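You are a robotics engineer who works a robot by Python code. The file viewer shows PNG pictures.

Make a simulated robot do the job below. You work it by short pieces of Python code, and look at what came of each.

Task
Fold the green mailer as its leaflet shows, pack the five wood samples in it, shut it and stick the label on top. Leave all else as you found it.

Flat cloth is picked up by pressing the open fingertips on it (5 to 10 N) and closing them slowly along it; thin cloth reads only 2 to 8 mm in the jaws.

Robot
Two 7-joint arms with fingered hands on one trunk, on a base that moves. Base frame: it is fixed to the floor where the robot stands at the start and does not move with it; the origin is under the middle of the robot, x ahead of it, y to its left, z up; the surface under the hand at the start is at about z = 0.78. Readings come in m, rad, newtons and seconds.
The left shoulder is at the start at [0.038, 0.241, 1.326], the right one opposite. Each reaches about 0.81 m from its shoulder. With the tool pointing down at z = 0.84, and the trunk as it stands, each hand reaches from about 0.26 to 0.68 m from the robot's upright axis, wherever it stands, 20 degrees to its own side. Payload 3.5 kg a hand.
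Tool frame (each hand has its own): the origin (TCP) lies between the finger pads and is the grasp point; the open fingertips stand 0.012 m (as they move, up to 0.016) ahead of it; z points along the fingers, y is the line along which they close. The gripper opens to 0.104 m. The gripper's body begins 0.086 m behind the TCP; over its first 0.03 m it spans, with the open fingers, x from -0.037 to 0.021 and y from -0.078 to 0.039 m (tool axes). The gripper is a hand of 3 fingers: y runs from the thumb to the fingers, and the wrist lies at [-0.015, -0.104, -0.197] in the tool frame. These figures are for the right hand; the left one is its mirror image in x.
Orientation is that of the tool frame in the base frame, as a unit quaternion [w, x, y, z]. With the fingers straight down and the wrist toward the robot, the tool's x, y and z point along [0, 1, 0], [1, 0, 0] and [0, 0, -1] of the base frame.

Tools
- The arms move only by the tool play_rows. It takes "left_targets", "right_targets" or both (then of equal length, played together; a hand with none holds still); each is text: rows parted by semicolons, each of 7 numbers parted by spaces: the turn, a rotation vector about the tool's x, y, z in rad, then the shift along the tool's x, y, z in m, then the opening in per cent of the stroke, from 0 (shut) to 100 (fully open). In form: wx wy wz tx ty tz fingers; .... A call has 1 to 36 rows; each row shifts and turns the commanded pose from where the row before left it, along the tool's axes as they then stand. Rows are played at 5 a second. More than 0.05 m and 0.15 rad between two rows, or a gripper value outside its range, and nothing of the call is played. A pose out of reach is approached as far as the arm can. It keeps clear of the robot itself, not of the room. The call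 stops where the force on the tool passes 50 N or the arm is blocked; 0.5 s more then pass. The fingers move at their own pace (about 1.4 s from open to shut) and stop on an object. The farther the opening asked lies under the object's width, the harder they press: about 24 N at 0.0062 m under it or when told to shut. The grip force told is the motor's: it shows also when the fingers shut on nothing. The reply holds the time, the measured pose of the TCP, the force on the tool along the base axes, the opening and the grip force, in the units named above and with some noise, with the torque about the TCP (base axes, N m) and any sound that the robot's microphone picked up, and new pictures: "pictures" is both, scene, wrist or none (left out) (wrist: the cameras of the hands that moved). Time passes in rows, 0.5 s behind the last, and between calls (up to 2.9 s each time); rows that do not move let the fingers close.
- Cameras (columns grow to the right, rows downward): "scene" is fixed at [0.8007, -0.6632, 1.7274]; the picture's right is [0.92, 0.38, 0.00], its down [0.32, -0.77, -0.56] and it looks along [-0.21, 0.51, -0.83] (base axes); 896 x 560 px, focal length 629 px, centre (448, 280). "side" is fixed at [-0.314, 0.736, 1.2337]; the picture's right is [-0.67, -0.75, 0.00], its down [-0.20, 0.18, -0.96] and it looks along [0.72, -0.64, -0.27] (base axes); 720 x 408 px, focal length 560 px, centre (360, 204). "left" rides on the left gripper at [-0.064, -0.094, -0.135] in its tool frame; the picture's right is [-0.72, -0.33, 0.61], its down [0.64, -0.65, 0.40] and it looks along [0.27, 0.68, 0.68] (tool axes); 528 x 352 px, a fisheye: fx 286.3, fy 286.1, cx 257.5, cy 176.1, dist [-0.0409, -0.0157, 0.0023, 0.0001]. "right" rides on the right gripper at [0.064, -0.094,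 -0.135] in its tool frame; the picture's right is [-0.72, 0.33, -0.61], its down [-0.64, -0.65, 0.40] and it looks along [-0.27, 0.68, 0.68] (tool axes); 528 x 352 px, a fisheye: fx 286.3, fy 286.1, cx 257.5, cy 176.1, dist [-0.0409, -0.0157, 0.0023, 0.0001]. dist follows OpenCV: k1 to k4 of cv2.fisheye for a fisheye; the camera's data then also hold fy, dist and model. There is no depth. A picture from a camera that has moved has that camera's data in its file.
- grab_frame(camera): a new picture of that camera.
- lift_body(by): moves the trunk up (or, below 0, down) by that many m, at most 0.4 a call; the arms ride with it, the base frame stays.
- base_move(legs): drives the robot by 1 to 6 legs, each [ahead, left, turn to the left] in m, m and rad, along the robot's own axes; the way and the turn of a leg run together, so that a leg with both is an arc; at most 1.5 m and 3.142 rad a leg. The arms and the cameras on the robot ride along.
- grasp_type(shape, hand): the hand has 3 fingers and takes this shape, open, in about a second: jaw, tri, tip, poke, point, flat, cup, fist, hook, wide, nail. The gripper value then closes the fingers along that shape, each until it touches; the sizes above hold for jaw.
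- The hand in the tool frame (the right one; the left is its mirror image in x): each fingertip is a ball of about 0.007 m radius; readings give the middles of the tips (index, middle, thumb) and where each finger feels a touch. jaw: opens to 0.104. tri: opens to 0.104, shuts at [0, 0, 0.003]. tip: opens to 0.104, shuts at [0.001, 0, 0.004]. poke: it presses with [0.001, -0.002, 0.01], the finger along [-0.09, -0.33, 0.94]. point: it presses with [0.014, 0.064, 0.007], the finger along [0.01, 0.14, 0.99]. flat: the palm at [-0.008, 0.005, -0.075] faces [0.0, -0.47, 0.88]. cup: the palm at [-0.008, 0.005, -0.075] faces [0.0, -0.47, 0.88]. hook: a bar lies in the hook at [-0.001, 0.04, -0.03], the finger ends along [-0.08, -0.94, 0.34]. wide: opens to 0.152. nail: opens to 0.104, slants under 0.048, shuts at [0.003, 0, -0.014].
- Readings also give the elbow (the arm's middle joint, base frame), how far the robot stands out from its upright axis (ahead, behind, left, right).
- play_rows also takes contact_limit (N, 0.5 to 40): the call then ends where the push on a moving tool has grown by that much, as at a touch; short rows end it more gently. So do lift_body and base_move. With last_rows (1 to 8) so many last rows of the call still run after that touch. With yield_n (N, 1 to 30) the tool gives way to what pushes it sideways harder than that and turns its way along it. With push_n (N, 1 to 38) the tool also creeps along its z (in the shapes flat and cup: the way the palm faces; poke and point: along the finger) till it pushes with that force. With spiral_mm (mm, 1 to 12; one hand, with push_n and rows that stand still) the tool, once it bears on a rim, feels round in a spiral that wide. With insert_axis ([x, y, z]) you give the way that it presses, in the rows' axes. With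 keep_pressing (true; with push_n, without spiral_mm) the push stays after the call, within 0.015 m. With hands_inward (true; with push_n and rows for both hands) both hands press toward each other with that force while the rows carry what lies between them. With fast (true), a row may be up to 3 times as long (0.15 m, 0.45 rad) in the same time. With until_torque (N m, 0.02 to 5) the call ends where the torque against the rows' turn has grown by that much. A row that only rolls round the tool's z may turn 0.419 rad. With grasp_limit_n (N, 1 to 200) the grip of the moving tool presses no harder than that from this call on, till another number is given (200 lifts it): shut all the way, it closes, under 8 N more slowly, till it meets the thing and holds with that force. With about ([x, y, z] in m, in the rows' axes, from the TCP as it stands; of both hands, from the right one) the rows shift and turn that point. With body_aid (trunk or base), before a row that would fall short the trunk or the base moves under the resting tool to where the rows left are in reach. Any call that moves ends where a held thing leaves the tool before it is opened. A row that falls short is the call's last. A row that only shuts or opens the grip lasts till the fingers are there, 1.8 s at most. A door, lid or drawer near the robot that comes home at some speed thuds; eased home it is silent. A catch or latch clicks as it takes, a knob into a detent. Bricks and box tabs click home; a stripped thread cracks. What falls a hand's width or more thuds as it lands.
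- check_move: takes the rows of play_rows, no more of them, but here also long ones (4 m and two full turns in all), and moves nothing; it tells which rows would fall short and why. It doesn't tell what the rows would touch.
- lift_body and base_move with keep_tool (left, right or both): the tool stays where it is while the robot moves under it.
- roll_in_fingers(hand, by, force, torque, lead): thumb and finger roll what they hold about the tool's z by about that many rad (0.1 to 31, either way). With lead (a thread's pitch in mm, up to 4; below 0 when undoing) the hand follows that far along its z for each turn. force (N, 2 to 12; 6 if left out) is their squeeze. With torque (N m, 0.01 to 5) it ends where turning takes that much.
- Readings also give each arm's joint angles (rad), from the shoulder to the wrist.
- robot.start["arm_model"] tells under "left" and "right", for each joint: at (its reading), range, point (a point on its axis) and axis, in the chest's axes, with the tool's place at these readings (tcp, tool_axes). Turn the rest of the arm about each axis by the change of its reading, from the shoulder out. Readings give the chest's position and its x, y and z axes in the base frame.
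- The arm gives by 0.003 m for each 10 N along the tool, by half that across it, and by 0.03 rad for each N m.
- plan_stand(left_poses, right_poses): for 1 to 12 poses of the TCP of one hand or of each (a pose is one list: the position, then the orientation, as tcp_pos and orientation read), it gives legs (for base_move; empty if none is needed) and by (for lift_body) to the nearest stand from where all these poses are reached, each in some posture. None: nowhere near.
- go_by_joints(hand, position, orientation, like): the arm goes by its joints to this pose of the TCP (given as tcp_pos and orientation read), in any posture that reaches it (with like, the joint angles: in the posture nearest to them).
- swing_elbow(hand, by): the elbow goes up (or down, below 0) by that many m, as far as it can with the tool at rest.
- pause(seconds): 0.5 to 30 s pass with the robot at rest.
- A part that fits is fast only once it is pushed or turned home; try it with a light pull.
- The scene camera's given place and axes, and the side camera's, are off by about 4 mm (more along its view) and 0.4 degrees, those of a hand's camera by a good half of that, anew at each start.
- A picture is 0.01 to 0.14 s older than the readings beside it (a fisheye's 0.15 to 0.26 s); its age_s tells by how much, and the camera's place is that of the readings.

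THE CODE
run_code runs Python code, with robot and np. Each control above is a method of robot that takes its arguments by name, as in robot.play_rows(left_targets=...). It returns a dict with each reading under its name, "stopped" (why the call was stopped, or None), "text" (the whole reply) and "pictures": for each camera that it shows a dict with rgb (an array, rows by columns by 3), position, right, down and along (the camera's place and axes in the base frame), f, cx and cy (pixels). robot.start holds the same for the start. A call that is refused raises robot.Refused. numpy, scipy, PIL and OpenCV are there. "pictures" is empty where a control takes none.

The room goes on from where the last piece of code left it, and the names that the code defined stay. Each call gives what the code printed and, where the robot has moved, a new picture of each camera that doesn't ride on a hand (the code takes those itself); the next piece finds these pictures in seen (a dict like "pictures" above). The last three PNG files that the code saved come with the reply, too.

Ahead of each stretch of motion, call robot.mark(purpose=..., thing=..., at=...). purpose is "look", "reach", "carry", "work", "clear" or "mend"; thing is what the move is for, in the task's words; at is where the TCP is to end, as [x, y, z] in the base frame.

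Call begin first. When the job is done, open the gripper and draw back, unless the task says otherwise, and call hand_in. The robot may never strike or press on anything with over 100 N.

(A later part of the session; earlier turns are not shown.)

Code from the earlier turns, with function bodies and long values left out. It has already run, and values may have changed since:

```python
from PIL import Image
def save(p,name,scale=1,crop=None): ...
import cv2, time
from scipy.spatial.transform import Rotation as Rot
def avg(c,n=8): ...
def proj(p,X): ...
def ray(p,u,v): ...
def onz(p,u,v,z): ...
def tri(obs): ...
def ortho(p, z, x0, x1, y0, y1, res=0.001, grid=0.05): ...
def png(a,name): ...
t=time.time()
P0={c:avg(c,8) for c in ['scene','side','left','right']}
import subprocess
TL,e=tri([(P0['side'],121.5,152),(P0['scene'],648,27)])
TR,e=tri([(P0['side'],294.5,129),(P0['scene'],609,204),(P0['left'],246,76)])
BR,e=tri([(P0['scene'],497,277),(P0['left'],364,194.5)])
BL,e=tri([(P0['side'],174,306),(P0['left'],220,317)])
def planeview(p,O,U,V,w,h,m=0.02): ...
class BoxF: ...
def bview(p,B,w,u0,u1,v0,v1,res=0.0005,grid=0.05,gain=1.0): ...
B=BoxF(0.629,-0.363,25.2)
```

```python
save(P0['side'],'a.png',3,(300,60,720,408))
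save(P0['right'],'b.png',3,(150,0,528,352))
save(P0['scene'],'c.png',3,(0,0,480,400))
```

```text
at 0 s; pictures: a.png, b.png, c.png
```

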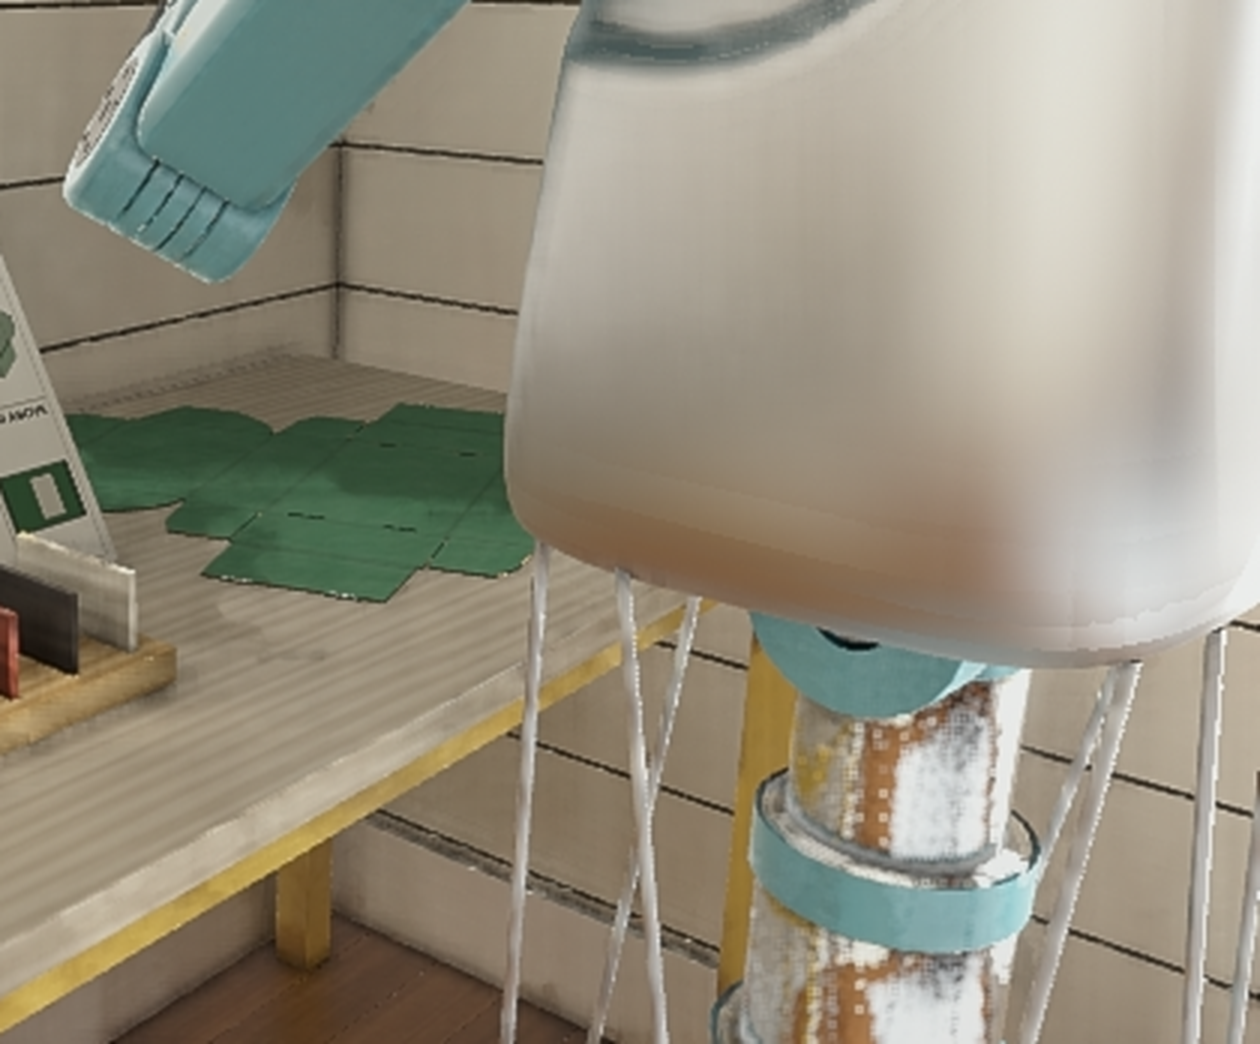

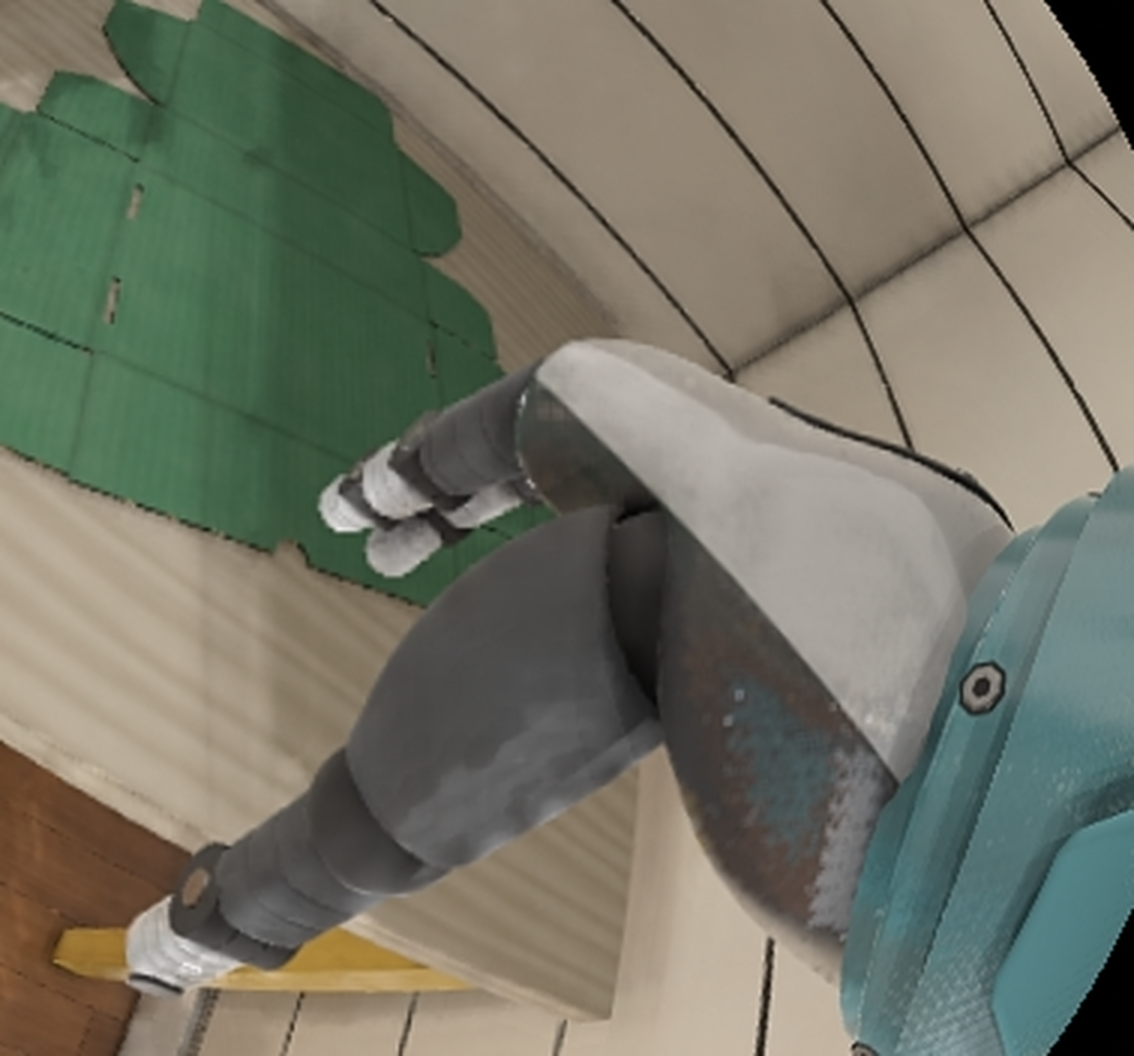

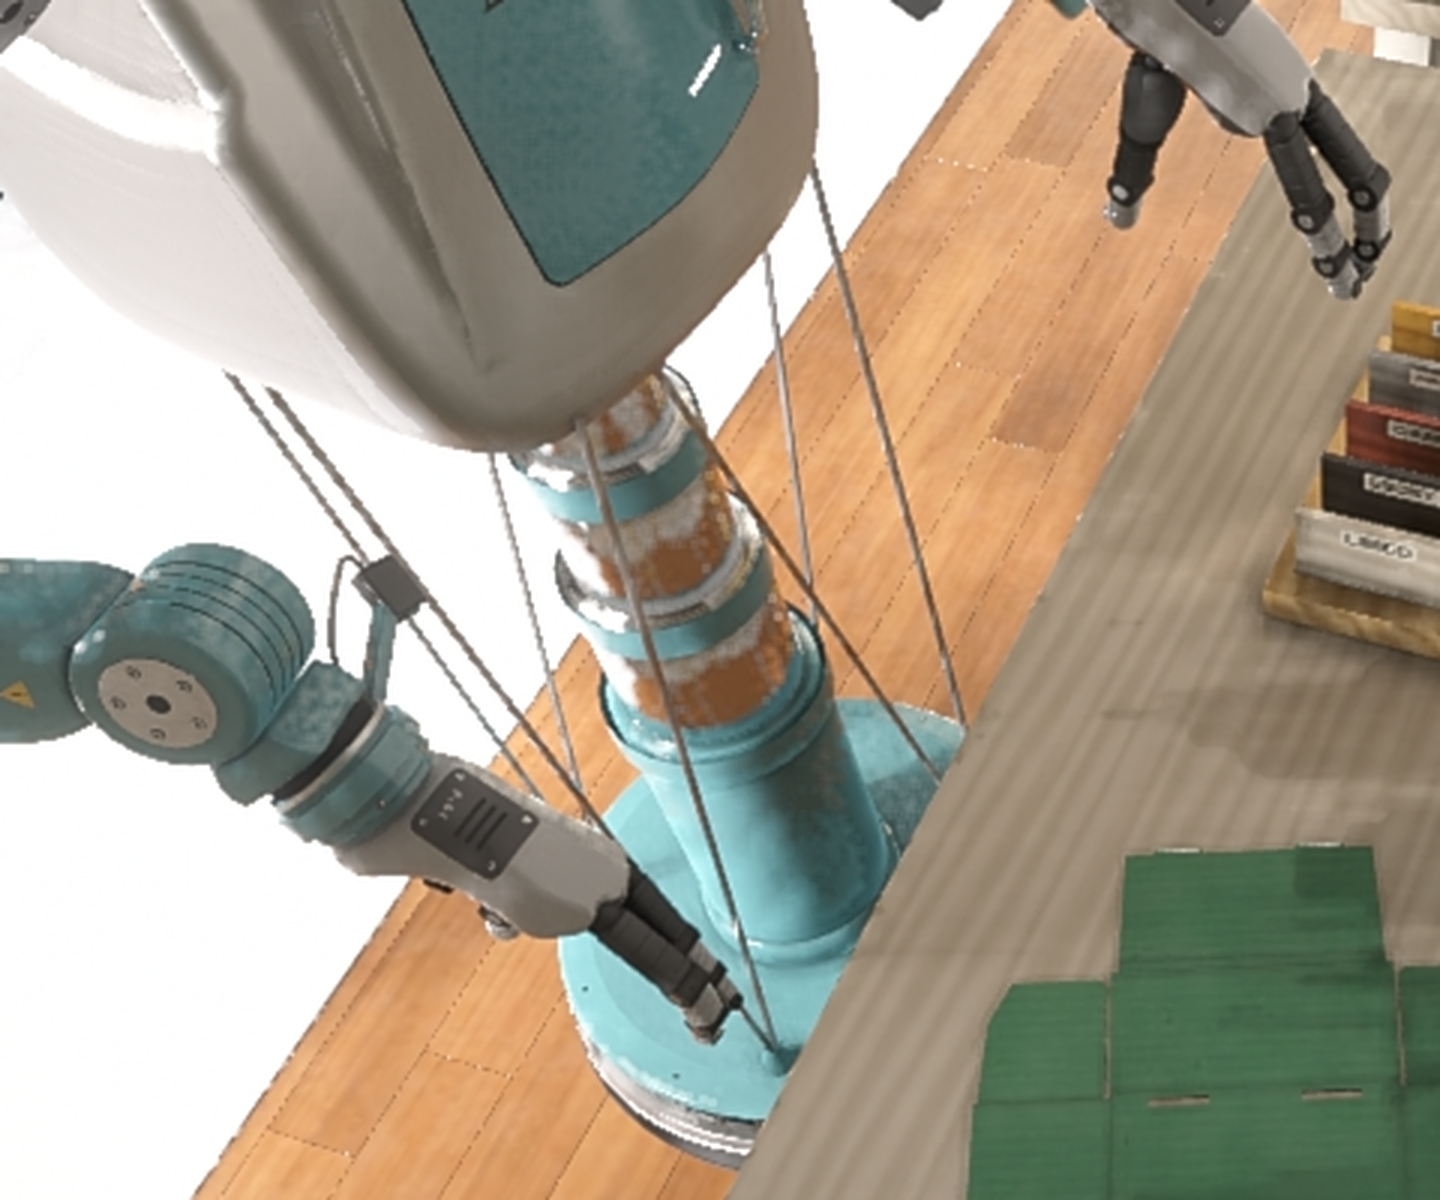

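```python
S,Rr,Lf,Sc=P0['side'],P0['right'],P0['left'],P0['scene']
print('corner',tri([(S,300+338/3,60+285/3),(Rr,150+733/3,375/3)]))
print('corner2',tri([(S,300+340/3,60+143/3),(Rr,150+852/3,298/3)]))
print('table FR',onz(Rr,150+612/3,1018/3,0.78), onz(Rr,150+637/3,770/3,0.78))
print('floor-wall',onz(Rr,150+130/3,1030/3,0.0),onz(Rr,150+150/3,995/3,0.0))
print('floor-wall side',onz(S,300+335/3,60+910/3,0.0),onz(S,300+590/3,60+1035/3,0.0))
print('leg',onz(Rr,150+55/3,950/3,0.0))
print('table edge',onz(Sc,728/3,1198/3,0.78),onz(Sc,1322/3,52/3,0.78),onz(Sc,161,559,0.78))
print('table back',onz(Sc,673,559,0.78),onz(Sc,720,70,0.78))
# blank features back to pixels
def feat(p,px,py):
    return proj(p,B.W([-0.3+px*0.0005,0.42-py*0.0005,0.003]))
F={'slotLB':[(364,757),(372,757),(381,752)],'slotLF':[(364,926),(372,922),(381,924)],'slotRB':[(837,755),(832,762),(858,753)],
'inLF':[(37,991),(53,987),(53,991)],'inLB':[(37,696),(53,694),(53,694)],'wingR':[(960,277),(954,298),(984,269)],'earLF':[(208,1118),(217,1110),(221,1114)]}
for k,v in F.items():
    obs=[(p,*feat(p,*q)) for p,q in zip([Sc,Rr,Lf],v)]
    X,e=tri(obs); print(k,X.round(4),B.B(X).round(4),e)
for k,X in [('L idx',[0.473+0.0577,-0.0026-0.0064,1.131-0.0027]),('L mid',[0.473+0.059,-0.0026+0.0113,1.131-0.0042]),('L th',[0.473-0.0583,-0.0026,1.131-0.0021]),('R idx',[0.3127+0.0578,-0.3818+0.0063,0.949-0.0021]),('R mid',[0.3127+0.0594,-0.3818-0.0111,0.949-0.0043]),('R th',[0.3127-0.0587,-0.3818,0.949-0.002])]:
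    print(k,proj(Sc,X)*3)
```

```text
corner (array([ 1.08465635, -0.77706053,  0.8475174 ]), [array([0.2, 1. ]), array([ 0.8, -0.6])])
corner2 (array([ 1.08548747, -0.77353246,  1.02204958]), [array([-0.1,  0.9]), array([ 0.8, -0.4])])
table FR [ 0.37465503 -0.74893663  0.78      ] [ 0.55129118 -0.72625243  0.78      ]
floor-wall [ 0.3579657  -0.82157112  0.        ] [ 0.41863928 -0.82597064  0.        ]
floor-wall side [ 1.05159385 -0.76588552  0.        ] [ 0.65917607 -0.7912009   0.        ]
leg [ 0.40633372 -0.67648348  0.        ]
table edge [ 0.34129535 -0.41841753  0.78      ] [0.23558009 0.6477181  0.78      ] [ 0.36727182 -0.66558658  0.78      ]
table back [ 1.02792811 -0.39081997  0.78      ] [0.91708879 0.70914547 0.78      ]
slotLB [ 0.6176 -0.2421  0.7867] [-0.1142  0.0412  0.0067] [array([-0.1,  1.1]), array([ 0.9, -1.3]), array([0.4, 1.4])]
slotLF [ 0.5412 -0.2779  0.7878] [-0.1144 -0.0432  0.0078] [array([-0.4,  0.7]), array([ 0.9, -0.9]), array([0. , 1.2])]
slotRB [ 0.7179 -0.4538  0.7852] [0.12   0.0418 0.0052] [array([-0.5,  0.7]), array([ 2. , -0.7]), array([0.1, 2. ])]
inLF [ 0.4434 -0.1466  0.7881] [-0.2749 -0.0758  0.0081] [array([-0.5,  1.5]), array([-0.7, -1.7]), array([-0. ,  0.2])]
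inLB [ 0.5761 -0.0839  0.7872] [-0.2751  0.071   0.0072] [array([-0.3,  1.7]), array([-0.3, -1.5]), array([0.1, 0.4])]
wingR [ 0.9601 -0.4088  0.7844] [0.1824 0.2801 0.0044] [array([-0.4,  1.7]), array([ 1.4, -1.3]), array([0.5, 1.8])]
earLF [ 0.4227 -0.2478  0.7882] [-0.1921 -0.1377  0.0082] [array([0.2, 0.5]), array([ 0.1, -0.7]), array([0.4, 0.5])]
L idx [1348.06769395  299.22091629]
L mid [1364.76028373  279.42373959]
L th [1133.0910896   228.63207839]
R idx [ 735.02945353 1000.43016569]
R mid [ 718.73922589 1034.10776343]
R th [521.38993023 929.43518979]
at 0 s; pictures: none, as the robot has not moved
```

```python
AM=robot.start['arm_model']
np.set_printoptions(precision=4,suppress=True,linewidth=160)
def q2R(q): return Rot.from_quat([q[1],q[2],q[3],q[0]]).as_matrix()
def R2q(R):
    q=Rot.from_matrix(R).as_quat(); return [float(q[3]),float(q[0]),float(q[1]),float(q[2])]
def rv(a,ang):
    a=np.asarray(a,float); a=a/np.linalg.norm(a); K=np.array([[0,-a[2],a[1]],[a[2],0,-a[0]],[-a[1],a[0],0]])
    return np.eye(3)+np.sin(ang)*K+(1-np.cos(ang))*K@K
ARM={h:dict(at=np.array(AM[h]['at']),rng=np.array(AM[h]['range']),pt=np.array(AM[h]['point']),ax=np.array(AM[h]['axis']),tcp=np.array(AM[h]['tcp']),Rt=np.array(AM[h]['tool_axes']).T) for h in ['left','right']}
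def fk(h,q,chest):
    A=ARM[h]; cp,cR=chest; R=cR.copy(); t=cp.copy(); pts=[];axs=[]
    for i in range(7):
        pts.append(R@A['pt'][i]+t); axs.append(R@A['ax'][i])
        Ri=rv(A['ax'][i],q[i]-A['at'][i]); t=t+R@(A['pt'][i]-Ri@A['pt'][i]); R=R@Ri
    return R@A['tcp']+t,R@A['Rt'],np.array(pts),np.array(axs)
def chest_of(r): return (np.array(r['chest position']),np.array(r['chest axes']).T)
ST=robot.start
for h in ['left','right']:
    p,R,pts,_=fk(h,ST[h+'_joint angles'],chest_of(ST)); print(p,ST[h+'_tcp_pos'],pts[3],ST[h+'_elbow']); print(R); print(pts)
r=robot.check_move(right_targets="0 0 0 0 0.1 0.05 100"); print(r['text'])
r=robot.check_move(right_targets="0 0 0 0 0.5 0.15 100"); print(r['text']); print({k:v for k,v in r.items() if k not in('text','pictures')})
# finger joints from the scene picture of the left hand (tool frame), taking the tool's x as known
pl=np.array(ST['left_tcp_pos']); Rl=q2R(ST['left_orientation'])
def onx(u,v,x):
    d=Rl.T@ray(Sc,u/3,v/3); o=Rl.T@(Sc['position']-pl); return o+d*(x-o[0])/d[0]
for k,(u,v,x) in dict(iM=(1280,125,-0.012),iP=(1303,220,-0.014),iD=(1327,265,-0.011),iT=(1345,288,-0.0064),mM=(1315,95,0.012),mP=(1365,200,0.008),mD=(1367,250,0.007),mT=(1361,272,0.0113),tB=(1150,65,-0.005),tI=(1120,190,-0.007),tT=(1122,215,0)).items(): print(k,onx(u,v,x))
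```

```text
[ 0.4729 -0.0016  1.1311] [0.473, -0.0026, 1.131] [0.2782 0.2045 1.1448] [0.2767, 0.2038, 1.1449]
[[-0.0007  1.     -0.0001]
 [ 1.      0.0007 -0.0002]
 [-0.0002 -0.0001 -1.    ]]
[[0.0384 0.1739 1.3263]
 [0.0384 0.2409 1.3263]
 [0.1065 0.2361 1.267 ]
 [0.2782 0.2045 1.1448]
 [0.3235 0.139  1.1939]
 [0.3685 0.0135 1.3283]
 [0.4016 0.0135 1.2844]]
[ 0.3123 -0.3809  0.9478] [0.3127, -0.3818, 0.949] [-0.0544 -0.4876  1.1782] [-0.0574, -0.4874, 1.1758]
[[-0.0009  1.     -0.0005]
 [ 1.      0.0009  0.0003]
 [ 0.0003 -0.0005 -1.    ]]
[[ 0.0384 -0.1731  1.3263]
 [ 0.0384 -0.2401  1.3263]
 [ 0.003  -0.313   1.2858]
 [-0.0544 -0.4876  1.1782]
 [ 0.0349 -0.4723  1.155 ]
 [ 0.208  -0.3962  1.1451]
 [ 0.2411 -0.396   1.1011]]
every row is in reach
right fingertips at the last pose, as now bent (base frame): [[0.47, -0.375, 0.895], [0.471, -0.392, 0.894], [0.353, -0.381, 0.896]]
right hand would fall short: row 1 (row 1: the arm is stretched; short by 0.189 m and 0.0 rad; the last pose is in reach with the trunk moved by -0.35 m; with body_aid the robot looks for a place from which the rows are in reach)
right fingertips at the last pose, as now bent (base frame): [[0.87, -0.375, 0.795], [0.871, -0.392, 0.794], [0.753, -0.381, 0.796]]
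{'stopped': None, 'right hand would fall short': 'row 1 (row 1: the arm is stretched; short by 0.189 m and 0.0 rad; the last pose is in reach with the trunk moved by -0.35 m; with body_aid the robot looks for a place from which the rows are in reach)', 'right fingertips at the last pose, as now bent (base frame)': [[0.87, -0.375, 0.795], [0.871, -0.392, 0.794], [0.753, -0.381, 0.796]]}
iM [-0.012   0.0279 -0.0874]
iP [-0.014   0.0387 -0.0423]
iD [-0.011   0.0491 -0.0181]
iT [-0.0064  0.0562 -0.0035]
mM [ 0.012   0.0342 -0.0885]
mP [ 0.008   0.06   -0.0438]
mD [ 0.007   0.0617 -0.0172]
mT [0.0113 0.0571 0.0003]
tB [-0.005  -0.0375 -0.0952]
tI [-0.007  -0.059  -0.0249]
tT [ 0.     -0.0636 -0.0042]
at 0 s; pictures: scene, side
```

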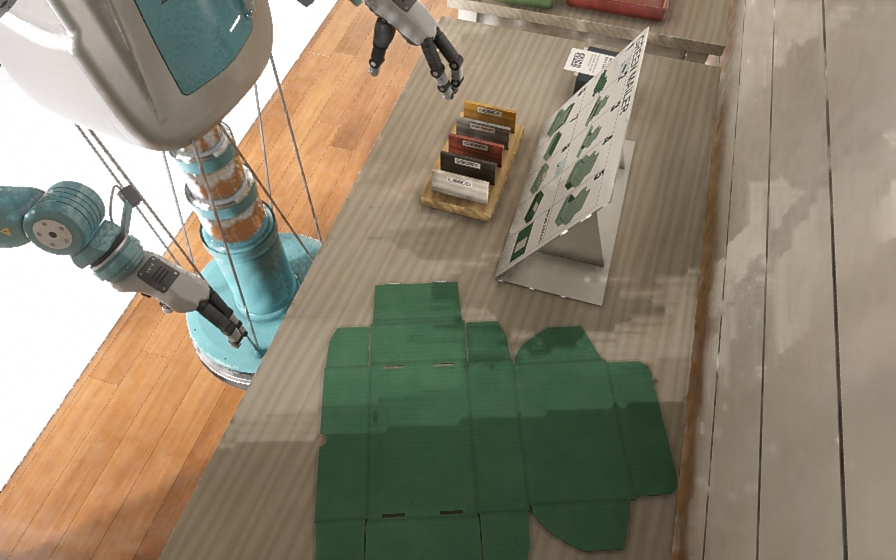

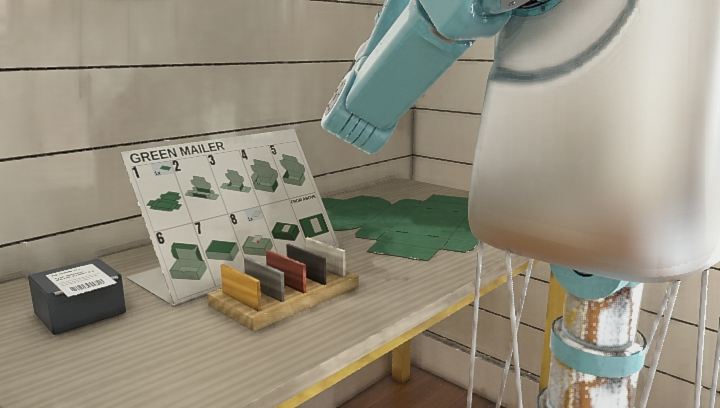

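```python
from scipy.optimize import least_squares
from scipy.spatial.transform import Slerp
nrm=lambda a: np.asarray(a,float)/np.linalg.norm(a)
def Ryz(y,z):
    z=nrm(z); y=np.asarray(y,float); y=nrm(y-z*(y@z)); return np.stack([np.cross(y,z),y,z],1)
def rlog(R): return Rot.from_matrix(R).as_rotvec()
def ik(h,p,R,chest,q0,iters=60,pref=None,wp=0.0):
    A=ARM[h]; q=np.array(q0,float); lo=A['rng'][:,0]+0.01; hi=A['rng'][:,1]-0.01; q=np.clip(q,lo,hi)
    for it in range(iters):
        pp,RR,pts,axs=fk(h,q,chest)
        e=np.r_[p-pp,0.25*rlog(R@RR.T)]
        if np.linalg.norm(e)<2e-4 and (wp==0 or it>25): break
        J=np.r_[np.cross(axs,pp-pts).T,0.25*axs.T]
        free=np.ones(7,bool)
        for k in range(3):
            Jf=J*free
            Ji=Jf.T@np.linalg.inv(Jf@Jf.T+4e-4*np.eye(6)); dq=Ji@e
            if wp and it<25: dq=dq+(np.eye(7)-Ji@Jf)@(wp*(pref-q))*free
            bad=((q+dq<lo)&(q<=lo+1e-6))|((q+dq>hi)&(q>=hi-1e-6))
            if not (bad&free).any(): break
            free&=~bad
        m=np.abs(dq).max()
        if m>0.3: dq*=0.3/m
        q=np.clip(q+dq,lo,hi)
    pp,RR,pts,axs=fk(h,q,chest)
    return q,np.linalg.norm(np.r_[p-pp,0.25*rlog(R@RR.T)]),pts
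def chest_at(x,y,hd,dz=0.0):
    Rz=rv([0,0,1],np.radians(hd)); c0=chest_of(ST); R0=rv([0,0,1],0.003)
    return (np.array([x,y,dz])+Rz@R0@(c0[0]-np.array([0.0048,-0.0032,0])),Rz@c0[1])
def margin(h,q): A=ARM[h]; return np.minimum(q-A['rng'][:,0],A['rng'][:,1]-q)
# ---- mailer model
TH=0.003
def Rt(axis,ang,o):
    M=np.eye(4); R=rv(axis,np.radians(ang)); M[:3,:3]=R; M[:3,3]=np.asarray(o)-R@np.asarray(o); return M
HU,HV=0.123,0.079
def panels(a):
    g=lambda k:a.get(k,0.0); m=TH/2; out={}
    def add(n,M,pts): out[n]=(M@np.array([[u,v,m,1] for u,v in pts]).T).T[:,:3]
    I=Rt([1,0,0],g('rock'),[0,g('edge'),0])
    add('floor',I,[(-HU,-HV),(HU,-HV),(HU,HV),(-HU,HV)])
    Fm=I@Rt([-1,0,0],g('F'),[0,-HV,m]); add('F',Fm,[(-0.1205,-HV),(-0.1205,-0.155),(0.1205,-0.155),(0.1205,-HV)])
    Bm=I@Rt([1,0,0],g('B'),[0,HV,m]); add('B',Bm,[(-0.1205,HV),(0.1205,HV),(0.1205,0.1545),(-0.1205,0.1545)])
    Lm=Bm@Rt([1,0,0],g('lid'),[0,0.1545,m]); add('lid',Lm,[(-0.113,0.1545),(0.113,0.1545),(0.113,0.309),(-0.113,0.309)])
    Tm=Lm@Rt([1,0,0],g('tuck'),[0,0.309,m]); add('tuck',Tm,[(-0.108,0.309),(0.108,0.309),(0.108,0.365),(0.095,0.379),(-0.095,0.379),(-0.108,0.365)])
    for s,n in [(1,'R'),(-1,'L')]:
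        ax=[0,-s,0]
        for t,nn,M in [(-1,'F',Fm),(1,'B',Bm)]:
            E=M@Rt(ax,g('e'+nn+n),[s*0.1205,0,m]); add('e'+nn+n,E,[(s*0.1205,t*0.082),(s*0.196,t*0.083),(s*0.196,t*0.137),(s*0.172,t*0.149),(s*0.1205,t*0.152)])
        O=I@Rt(ax,g('o'+n),[s*HU,0,m]); add('o'+n,O,[(s*HU,-0.0795),(s*0.2,-0.0795),(s*0.2,0.0795),(s*HU,0.0795)])
        Br=O@Rt(ax,g('i'+n)/2,[s*0.2,0,m]); add('b'+n,Br,[(s*0.2,-0.076),(s*0.2065,-0.076),(s*0.2065,0.076),(s*0.2,0.076)])
        N=Br@Rt(ax,g('i'+n)/2,[s*0.2065,0,m]); add('i'+n,N,[(s*0.2065,-0.076),(s*0.28,-0.074),(s*0.28,0.074),(s*0.2065,0.076)])
        Wm=Lm@Rt(ax,g('w'+n),[s*0.113,0,m]); add('w'+n,Wm,[(s*0.113,0.157),(s*0.13,0.161),(s*0.147,0.175),(s*0.165,0.198),(s*0.179,0.224),(s*0.179,0.280),(s*0.113,0.302)])
    return out
def d_poly(X,P):
    n=nrm(np.cross(P[1]-P[0],P[2]-P[1])); h=(X-P[0])@n
    ins=np.ones(len(X),bool); de=np.full(len(X),9.)
    for i in range(len(P)):
        a,b=P[i],P[(i+1)%len(P)]; e=b-a
        ins&=(np.cross(e,X-a)@n)>=0
        t=np.clip((X-a)@e/(e@e),0,1); de=np.minimum(de,np.linalg.norm(X-a-t[:,None]*e,axis=1))
    return np.where(ins,np.abs(h),de)
# ---- hand model (right hand; jaw shape), spheres
def caps(name,a,b,r0,r1,n):
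    return [(name,np.asarray(a)+(np.asarray(b)-np.asarray(a))*t,r0+(r1-r0)*t) for t in np.linspace(0,1,n)]
def hand_spheres(h,pct):
    f=pct/100; L=lambda a,b:np.asarray(a)*(1-f)+np.asarray(b)*f
    S=[]
    for nm,M,Pp,D,T in [('idx',(0.012,0.028,-0.087),L((0.012,0.026,-0.040),(0.014,0.043,-0.042)),L((0.009,0.018,-0.015),(0.011,0.052,-0.017)),L((0.006,0.007,0.004),(0.006,0.059,0.003))),
                        ('mid',(-0.012,0.034,-0.088),L((-0.011,0.038,-0.038),(-0.009,0.062,-0.044)),L((-0.011,0.023,-0.014),(-0.008,0.064,-0.017)),L((-0.011,0.007,0.004),(-0.011,0.059,0.004)))]:
        S+=caps(nm+'1',M,Pp,0.011,0.010,6)+caps(nm+'2',Pp,D,0.009,0.0085,5)+caps(nm+'3',D,T,0.008,0.007,5)
    tb=(0.003,-0.034,-0.095); tm=L((0.005,-0.032,-0.052),(0.005,-0.050,-0.055)); ti=L((0.004,-0.021,-0.021),(0.006,-0.057,-0.024)); tt=L((0,-0.008,0.003),(0,-0.059,0.002))
    S+=caps('th1',tb,tm,0.017,0.015,5)+caps('th2',tm,ti,0.011,0.0095,5)+caps('th3',ti,tt,0.009,0.007,5)
    for x in (-0.014,0.006): S+=caps('palm',(x,0.026,-0.094),(x,-0.035,-0.112),0.018,0.024,6)
    S+=caps('flange',(-0.015,-0.053,-0.129),(-0.015,-0.075,-0.158),0.037,0.042,3)+[('wrist',np.array([-0.015,-0.104,-0.197]),0.055)]
    S+=[('cam',np.array([0.066,-0.100,-0.141]),0.02)]+caps('cam',(0.06,-0.098,-0.14),(0.02,-0.07,-0.15),0.008,0.008,4)
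    C=np.array([s[1] for s in S]); 
    if h=='left': C=C*[-1,1,1]
    return [s[0] for s in S],C,np.array([s[2] for s in S])
def tipof(h,which,pct):
    f=pct/100; t={'idx':[0.006,0.007+0.052*f,0.004-0.001*f],'mid':[-0.011,0.007+0.052*f,0.004],'fing':[-0.0025,0.007+0.052*f,0.004],'th':[0,-0.008-0.051*f,0.003-0.001*f],'tcp':[0,0,0]}[which]
    return np.array(t)*([-1,1,1] if h=='left' else 1)
def clear(h,p,R,pct,ang,thr=0.006,edge=None,other=None):
    # p,R in the box frame
    N,C,r=hand_spheres(h,pct); X=p+C@R.T; out=[]
    for k,Pp in panels(ang).items():
        d=d_poly(X,Pp)-r-TH/2; i=d.argmin()
        if d[i]<thr: out.append('%s-%s %.0f'%(N[i],k,d[i]*1e3))
    e=ang.get('edge',-0.3) if edge is None else edge
    d=np.where(X[:,1]>e,X[:,2],np.hypot(X[:,1]-e,np.maximum(X[:,2],0)))-r; i=d.argmin()
    if d[i]<thr: out.append('%s-table %.0f'%(N[i],d[i]*1e3))
    if other is not None:
        N2,C2,r2=hand_spheres('left' if h=='right' else 'right',other[2]); Y=other[0]+C2@other[1].T
        D=np.linalg.norm(X[:,None]-Y[None],axis=2)-r[:,None]-r2[None]; i,j=np.unravel_index(D.argmin(),D.shape)
        if D[i,j]<0.03: out.append('%s-other.%s %.0f'%(N[i],N2[j],D[i,j]*1e3))
    return out
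def overlay(p,B,ang,hands=(),scale=2,crop=None,col=(255,255,0)):
    im=cv2.resize(p['rgb'],None,fx=scale,fy=scale,interpolation=cv2.INTER_CUBIC)
    if ang is not None:
      for k,Pp in panels(ang).items():
        Q=np.concatenate([np.linspace(Pp[i],Pp[(i+1)%len(Pp)],8) for i in range(len(Pp))])
        uv=(proj(p,B.W(Q))+0.5)*scale-0.5
        if (uv[:,0]>-900).all(): cv2.polylines(im,[(uv*16).astype(np.int32)],True,col,1,cv2.LINE_AA,4)
    for h,pp,RR,pct in hands:
        N,C,r=hand_spheres(h,pct); X=pp+C@RR.T; uv=(proj(p,X)+0.5)*scale-0.5; dist=(X-p['position'])@p['along']
        for a,b,c in zip(uv,r,dist):
            if c>0.03 and a[0]>-900: cv2.circle(im,(int(a[0]),int(a[1])),int(b/c*p['f']*scale),(255,0,255),1,cv2.LINE_AA)
    if crop: im=im[crop[1]*scale:crop[3]*scale,crop[0]*scale:crop[2]*scale]
    return np.ascontiguousarray(im)
B0=BoxF(0.6295,-0.3645,25.2,0.784)
hs=[(h,np.array(ST[h+'_tcp_pos']),q2R(ST[h+'_orientation']),100) for h in ['left','right']]
png(overlay(Sc,B0,{},hs,2),'a.png')
```

```text
at 0 s; pictures: a.png
```

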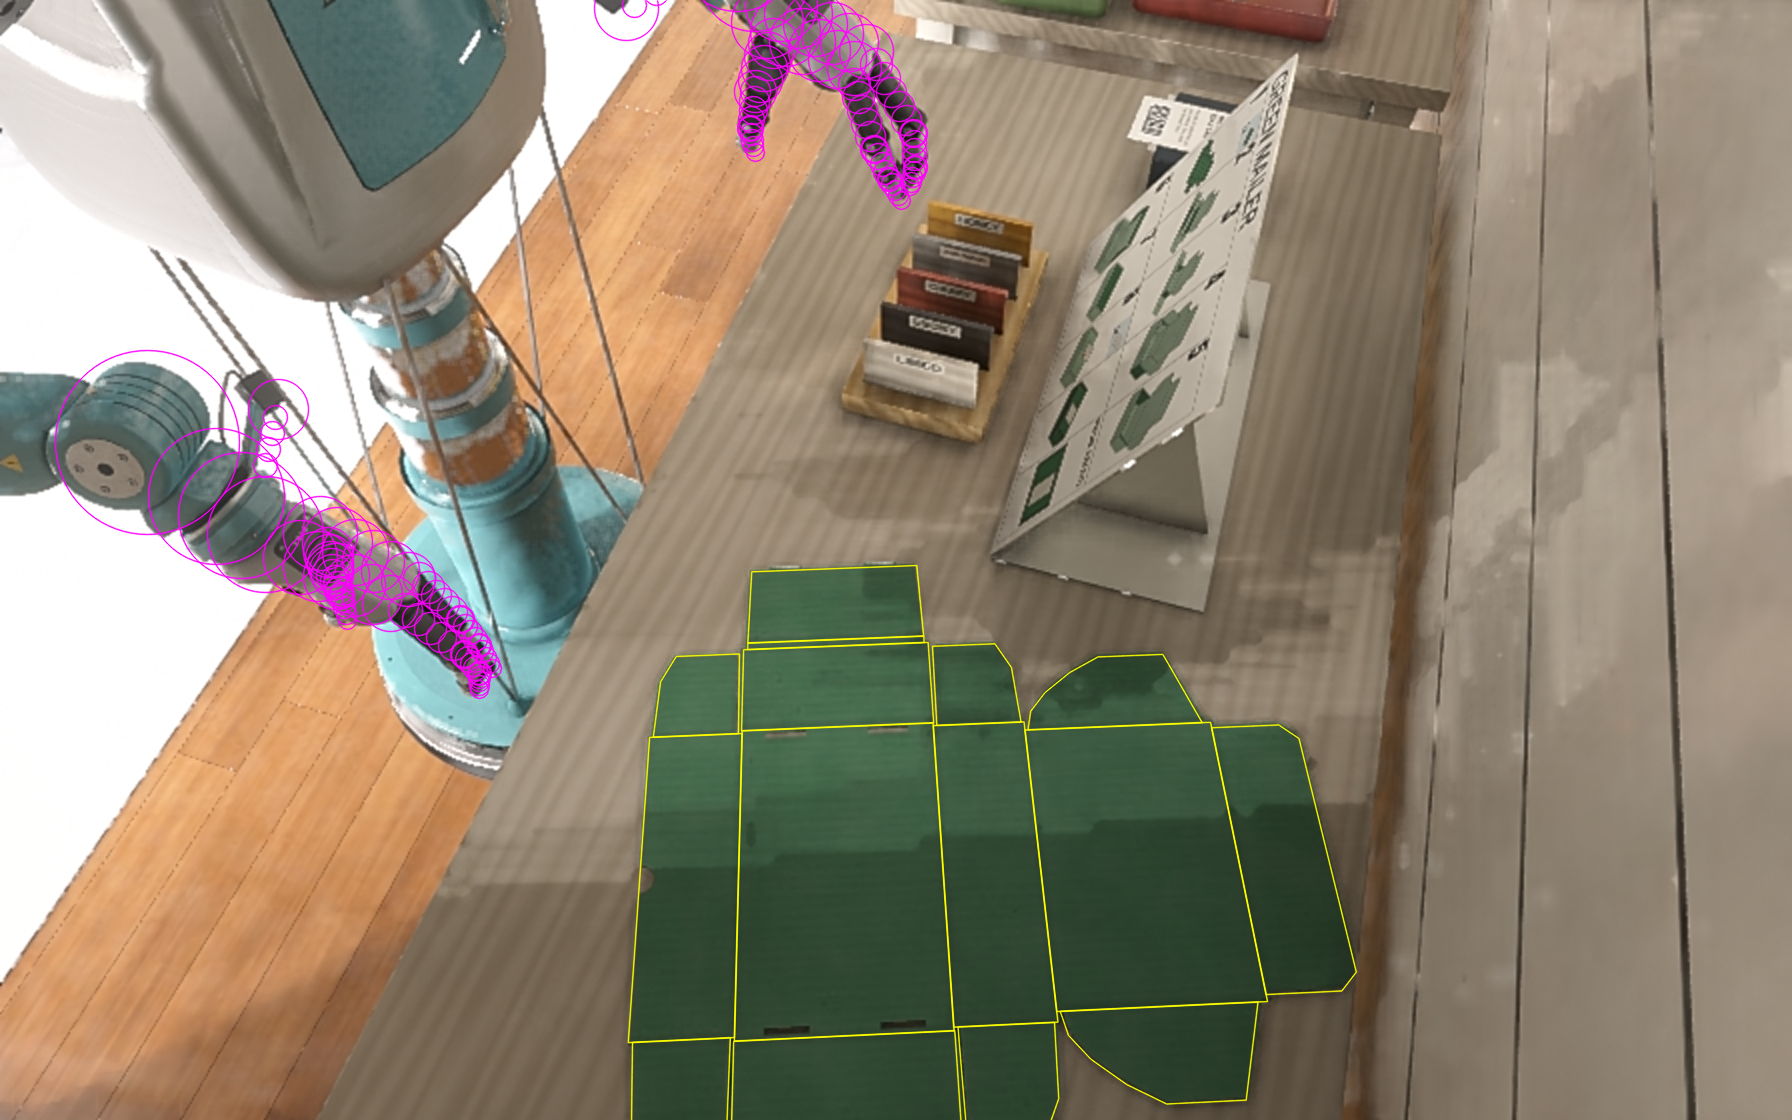

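```python
TD=5.7
def edge_x(y): return 0.343-0.0998*(y+0.418)
EDGE=-0.045
yc=-0.30
B1=BoxF(edge_x(yc)+0.045/np.cos(np.radians(TD)),yc,TD,0.784)
print(B1.o)
def wall_d(X): # distance to the right wall
    n=np.array([-np.sin(np.radians(TD)),np.cos(np.radians(TD)),0]); return (np.asarray(X)-[1.085,-0.775,0])@n
def place(h,which,pct,pt,R): return np.asarray(pt,float)-R@tipof(h,which,pct)
def dirz(yaw,pitch): # yaw from +v toward +u, pitch below the horizontal
    a,b=np.radians(yaw),np.radians(pitch); return np.array([np.sin(a)*np.cos(b),np.cos(a)*np.cos(b),-np.sin(b)])
def ori(yaw,pitch,roll):
    # roll 0: fingers above, thumb below; roll>0: fingers go to the right (seen along z)
    z=dirz(yaw,pitch); y=dirz(yaw,pitch-90); return rv(z,np.radians(roll))@Ryz(y,z)
rng_=np.random.default_rng(0)
def sols(h,p,R,chest,n=12):
    A=ARM[h]; out=[]
    for i in range(n):
        q0=np.array([rng_.uniform(-0.5,1.2),rng_.uniform(0,1.3),rng_.uniform(-1,1),1.5,rng_.uniform(-1.5,1.5),rng_.uniform(-1,1),rng_.uniform(-1.5,1.5)])
        q,e,pts=ik(h,p,R,chest,q0,40)
        if e<1e-3: out.append((q,pts))
    return out
Rh=ori(30,90,0); ph=place('left','th',55,[-0.035,-0.070,0.010],Rh)
Rw=ori(-80,20,125); pw=place('right','fing',100,[0.15,0.215,0.018],Rw)
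print(Rw,pw,clear('right',pw,Rw,100,dict(rock=8,edge=EDGE)))
pw2=place('right','fing',100,[0.14,0.035,0.125],Rw)
print(clear('right',pw2,Rw,100,dict(B=115,edge=EDGE),other=(ph,Rh,55)))
poses={'L0':('left',B0.W(ph),B0.R@Rh),'L1':('left',B1.W(ph),B1.R@Rh),'R1':('right',B1.W(pw),B1.R@Rw),'R2':('right',B1.W(pw2),B1.R@Rw)}
for st in [(0.05,-0.26,0,-0.05),(0.05,-0.26,0,-0.12),(0.03,-0.26,5,-0.12),(0.05,-0.26,-10,-0.12),(0.0,-0.26,0,-0.15)]:
    ch=chest_at(*st); print(st)
    for k,(h,p,R) in poses.items():
        s=sols(h,p,R,ch)
        sh=fk(h,np.zeros(7),ch)[2][1]; wr=p+R@np.array([0.015*(1 if h=='left' else -1),-0.104,-0.197])
        if s:
            q,pts=max(s,key=lambda t:margin(h,t[0]).min())
            print('  ',k,len(s),'reach %.3f'%np.linalg.norm(wr-sh),q.round(2),pts[3].round(2),'wall %.2f'%wall_d(pts[3]),'wrist',wr.round(2))
        else: print('  ',k,'none','reach %.3f'%np.linalg.norm(wr-sh))
```

```text
[ 0.3764 -0.3     0.784 ]
[[-0.1763  0.3354 -0.9254]
 [ 0.6135  0.7726  0.1632]
 [ 0.7698 -0.539  -0.342 ]] [0.1335 0.1703 0.0531] ['idx2-wR -9', 'mid3-table 4']
['mid3-wR -4']
(0.05, -0.26, 0, -0.05)
   L0 none reach 0.589
   L1 12 reach 0.391 [ 0.23  0.24 -1.2   1.87 -0.22 -1.26  0.85] [0.15 0.03 0.98] wall 0.90 wrist [ 0.25 -0.23  0.99]
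   R1 12 reach 0.500 [ 0.58  0.71 -1.    1.28  1.7  -0.39  0.88] [ 0.22 -0.67  1.07] wall 0.19 wrist [ 0.45 -0.58  0.95]
   R2 11 reach 0.304 [-0.15  1.18 -0.52  2.25  0.76 -0.38  1.9 ] [ 0.08 -0.77  1.15] wall 0.10 wrist [ 0.27 -0.59  1.06]
(0.05, -0.26, 0, -0.12)
   L0 11 reach 0.559 [ 0.89 -0.32 -1.    0.78  0.03 -1.11  0.96] [ 0.3  -0.13  1.03] wall 0.72 wrist [ 0.48 -0.34  0.99]
   L1 12 reach 0.344 [ 0.23  0.2  -1.13  2.08 -0.18 -1.49  0.73] [0.15 0.02 0.91] wall 0.88 wrist [ 0.25 -0.23  0.99]
   R1 11 reach 0.457 [ 0.46  0.73 -0.69  1.54 -1.82  0.63 -1.93] [ 0.2  -0.68  1.  ] wall 0.18 wrist [ 0.45 -0.58  0.95]
   R2 11 reach 0.257 [-0.31  0.57  0.15  2.43 -2.08  1.16 -1.75] [ 0.02 -0.66  0.96] wall 0.22 wrist [ 0.27 -0.59  1.06]
(0.03, -0.26, 5, -0.12)
   L0 none reach 0.591
   L1 11 reach 0.367 [ 0.34  0.16 -1.16  1.98 -0.08 -1.45  0.71] [0.14 0.02 0.92] wall 0.88 wrist [ 0.25 -0.23  0.99]
   R1 12 reach 0.458 [ 0.71  0.95 -1.14  1.54 -1.58  0.33 -1.86] [ 0.23 -0.71  1.06] wall 0.15 wrist [ 0.45 -0.58  0.95]
   R2 10 reach 0.258 [ 0.18  1.56 -0.82  2.43  0.31 -0.3   2.67] [ 0.13 -0.79  1.18] wall 0.08 wrist [ 0.27 -0.59  1.06]
(0.05, -0.26, -10, -0.12)
   L0 11 reach 0.524 [ 0.83 -0.06 -1.01  1.11  0.06 -1.27  1.06] [ 0.34 -0.1   1.  ] wall 0.74 wrist [ 0.48 -0.34  0.99]
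   L1 9 reach 0.320 [ 0.06  0.24 -0.98  2.18 -0.29 -1.51  0.72] [0.15 0.02 0.91] wall 0.88 wrist [ 0.25 -0.23  0.99]
   R1 12 reach 0.491 [ 0.87  0.62 -1.23  1.34 -1.54  0.48 -2.02] [ 0.21 -0.69  1.04] wall 0.18 wrist [ 0.45 -0.58  0.95]
   R2 11 reach 0.289 [ 0.45  1.15 -0.87  2.31  1.   -0.6   1.85] [ 0.07 -0.77  1.08] wall 0.10 wrist [ 0.27 -0.59  1.06]
(0.0, -0.26, 0, -0.15)
   L0 none reach 0.586
   L1 12 reach 0.354 [ 0.29  0.11 -0.97  2.04 -0.09 -1.53  0.58] [ 0.12 -0.01  0.89] wall 0.86 wrist [ 0.25 -0.23  0.99]
   R1 12 reach 0.484 [ 0.74  0.74 -0.93  1.39 -1.65  0.59 -1.94] [ 0.2  -0.68  1.  ] wall 0.18 wrist [ 0.45 -0.58  0.95]
   R2 12 reach 0.282 [ 0.12  1.22 -0.4   2.33 -2.06  0.66 -1.27] [ 0.07 -0.78  1.06] wall 0.10 wrist [ 0.27 -0.59  1.06]
at 0 s; pictures: none, as the robot has not moved
```

```python
def body_d(X,ch):
    # distance of points to the chest (rounded box) and to the column with its cables
    L=(np.atleast_2d(X)-ch[0])@ch[1]
    q=np.abs(L-[0.0,0,-0.1])-np.array([0.10,0.11,0.16]); d1=np.linalg.norm(np.maximum(q,0),axis=1)-0.05
    d2=np.where(L[:,2]<-0.25,np.hypot(L[:,0]+0.02,L[:,1])-0.15,9)
    return np.minimum(d1,d2)
def armclear(pts,ch):
    X=np.linspace(pts[3],pts[5],8); return (body_d(X,ch)-0.05).min()
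def report(poses,st,n=10):
    ch=chest_at(*st) if len(st)==4 else st; print(st if len(st)==4 else '')
    for k,(h,p,R) in poses.items():
        s=sols(h,p,R,ch,n)
        sh=fk(h,np.zeros(7),ch)[2][1]; wr=p+R@np.array([0.015*(1 if h=='left' else -1),-0.104,-0.197])
        if s:
            q,pts=max(s,key=lambda t:min(margin(h,t[0]).min(),5*armclear(t[1],ch),3*(wall_d(t[1][3])-0.08)))
            print('  ',k,len(s),'reach %.3f'%np.linalg.norm(wr-sh),q.round(2),pts[3].round(2),'wall %.2f body %.2f'%(wall_d(pts[3]),armclear(pts,ch)),'wrist',wr.round(2))
        else: print('  ',k,'none','reach %.3f'%np.linalg.norm(wr-sh))
Rd=ori(0,90,0); pd=np.array([0.03,0.0,0.014])
Rw=ori(-70,20,125); pw=place('right','fing',100,[0.15,0.215,0.018],Rw); pw2=place('right','fing',100,[0.14,0.035,0.125],Rw)
Rf=ori(-35,25,0); pf=place('right','th',100,[0.06,-0.13,-0.01],Rf)
Rs=ori(-20,20,135); ps=place('right','fing',100,[0.185,-0.06,-0.015],Rs)
poses={'D0':('right',B0.W(pd),B0.R@Rd),'D1':('right',B1.W(pd),B1.R@Rd),'L1':('left',B1.W(ph),B1.R@Rh),'R1':('right',B1.W(pw),B1.R@Rw),'R2':('right',B1.W(pw2),B1.R@Rw),'F':('right',B1.W(pf),B1.R@Rf),'S':('right',B1.W(ps),B1.R@Rs)}
for st in [(0.0,-0.25,0,-0.14),(0.0,-0.22,0,-0.14),(-0.02,-0.25,6,-0.12),(-0.1,-0.28,6,-0.08)]: report(poses,st)
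r=robot.plan_stand(right_poses=[list(map(float,p))+R2q(R) for h,p,R in poses.values() if h=='right'],left_poses=[list(map(float,p))+R2q(R) for h,p,R in poses.values() if h=='left'])
print(r['text'] if r else r)
```

```text
(0.0, -0.25, 0, -0.14)
   D0 10 reach 0.556 [ 1.08  0.27 -1.05  0.81  0.96 -0.8  -0.01] [ 0.3  -0.54  1.05] wall 0.31 body 0.17 wrist [ 0.55 -0.45  1.  ]
   D1 10 reach 0.337 [ 0.31  0.37 -0.85  2.11 -0.02 -1.54  0.83] [ 0.13 -0.58  0.91] wall 0.29 body 0.04 wrist [ 0.28 -0.36  1.  ]
   L1 9 reach 0.365 [ 0.56  0.23 -1.25  1.99  0.06 -1.51  0.92] [0.19 0.04 0.93] wall 0.90 body 0.02 wrist [ 0.25 -0.23  0.99]
   R1 10 reach 0.466 [ 0.37  0.32 -0.17  1.49  0.87 -0.96  1.22] [ 0.15 -0.58  0.92] wall 0.29 body 0.13 wrist [ 0.43 -0.55  0.95]
   R2 9 reach 0.261 [-0.1   0.93 -0.15  2.41  0.82 -0.91  1.97] [ 0.03 -0.73  1.  ] wall 0.15 body 0.15 wrist [ 0.25 -0.56  1.06]
   F 10 reach 0.378 [-0.6   0.48 -0.31  1.93 -0.21  0.66  0.37] [-0.11 -0.62  0.95] wall 0.27 body 0.09 wrist [ 0.11 -0.51  0.82]
   S 8 reach 0.275 [-0.15  0.8  -0.88  2.36 -0.5  -1.35 -2.92] [ 0.01 -0.69  0.96] wall 0.19 body -0.00 wrist [ 0.14 -0.44  0.94]
(0.0, -0.22, 0, -0.14)
   D0 10 reach 0.555 [ 1.03  0.31 -0.91  0.83  0.93 -0.84 -0.11] [ 0.29 -0.53  1.04] wall 0.33 body 0.17 wrist [ 0.55 -0.45  1.  ]
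   D1 9 reach 0.326 [ 0.61  0.64 -1.18  2.16  0.17 -1.47  1.17] [ 0.18 -0.62  0.97] wall 0.25 body 0.07 wrist [ 0.28 -0.36  1.  ]
   L1 8 reach 0.384 [ 0.69  0.16 -1.38  1.9   0.11 -1.51  1.05] [0.22 0.04 0.95] wall 0.90 body 0.03 wrist [ 0.25 -0.23  0.99]
   R1 10 reach 0.470 [ 0.39  0.46 -0.25  1.47  1.01 -0.89  1.22] [ 0.15 -0.58  0.94] wall 0.28 body 0.16 wrist [ 0.43 -0.55  0.95]
   R2 10 reach 0.271 [-0.21  1.11 -0.08  2.38  0.91 -0.73  1.97] [ 0.03 -0.73  1.05] wall 0.15 body 0.17 wrist [ 0.25 -0.56  1.06]
   F 10 reach 0.381 [-0.6   0.6  -0.31  1.91 -0.05  0.71  0.29] [-0.1  -0.62  0.97] wall 0.27 body 0.12 wrist [ 0.11 -0.51  0.82]
   S 7 reach 0.272 [-0.11  0.95 -0.92  2.37 -0.46 -1.31 -2.79] [ 0.02 -0.69  0.99] wall 0.19 body 0.03 wrist [ 0.14 -0.44  0.94]
(-0.02, -0.25, 6, -0.12)
   D0 9 reach 0.559 [ 0.98  0.32 -0.8   0.78  0.85 -0.82 -0.1 ] [ 0.29 -0.53  1.05] wall 0.32 body 0.17 wrist [ 0.55 -0.45  1.  ]
   D1 9 reach 0.344 [ 0.28  0.46 -0.81  2.08 -0.02 -1.47  0.91] [ 0.13 -0.59  0.94] wall 0.28 body 0.06 wrist [ 0.28 -0.36  1.  ]
   L1 10 reach 0.405 [ 0.4   0.06 -1.06  1.81 -0.02 -1.38  0.6 ] [0.1  0.   0.93] wall 0.87 body -0.00 wrist [ 0.25 -0.23  0.99]
   R1 10 reach 0.473 [ 0.32  0.4  -0.12  1.45  0.93 -0.88  1.2 ] [ 0.15 -0.58  0.94] wall 0.28 body 0.15 wrist [ 0.43 -0.55  0.95]
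   R2 8 reach 0.270 [-0.07 -0.06  0.44  2.38  0.74 -1.61  1.14] [ 0.03 -0.48  0.9 ] wall 0.40 body 0.03 wrist [ 0.25 -0.56  1.06]
   F 10 reach 0.397 [-0.62  0.41 -0.23  1.84 -0.19  0.73  0.34] [-0.1  -0.61  0.97] wall 0.28 body 0.11 wrist [ 0.11 -0.51  0.82]
   S 8 reach 0.291 [-0.13  0.87 -0.92  2.3  -0.52 -1.36 -2.74] [ 0.04 -0.7   0.99] wall 0.18 body 0.01 wrist [ 0.14 -0.44  0.94]
(-0.1, -0.28, 6, -0.08)
   D0 none reach 0.650
   D1 10 reach 0.436 [ 0.66  0.44 -1.13  1.66  0.15 -1.24  1.13] [ 0.14 -0.6   1.02] wall 0.27 body 0.12 wrist [ 0.28 -0.36  1.  ]
   L1 7 reach 0.467 [ 0.8   0.18 -1.37  1.49  0.29 -1.05  0.86] [0.11 0.01 1.03] wall 0.88 body 0.09 wrist [ 0.25 -0.23  0.99]
   R1 10 reach 0.558 [ 0.69  0.29 -0.33  0.79  1.17 -0.66  0.89] [ 0.16 -0.57  1.03] wall 0.30 body 0.14 wrist [ 0.43 -0.55  0.95]
   R2 10 reach 0.351 [ 0.04  0.22  0.11  2.05  0.71 -1.23  1.35] [-0.01 -0.58  0.95] wall 0.30 body 0.10 wrist [ 0.25 -0.56  1.06]
   F 10 reach 0.456 [-0.25  0.45 -0.48  1.54  0.07  0.71  0.18] [-0.09 -0.64  0.97] wall 0.26 body 0.12 wrist [ 0.11 -0.51  0.82]
   S 8 reach 0.366 [ 0.61  0.81 -1.57  1.98 -0.26 -1.39 -2.4 ] [ 0.1  -0.7   1.05] wall 0.18 body 0.06 wrist [ 0.14 -0.44  0.94]
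legs: [[0.0, -0.225, 0.0], [0.0, 0.0, 0.524]]
by: -0.1
at 0 s; pictures: scene, side
```

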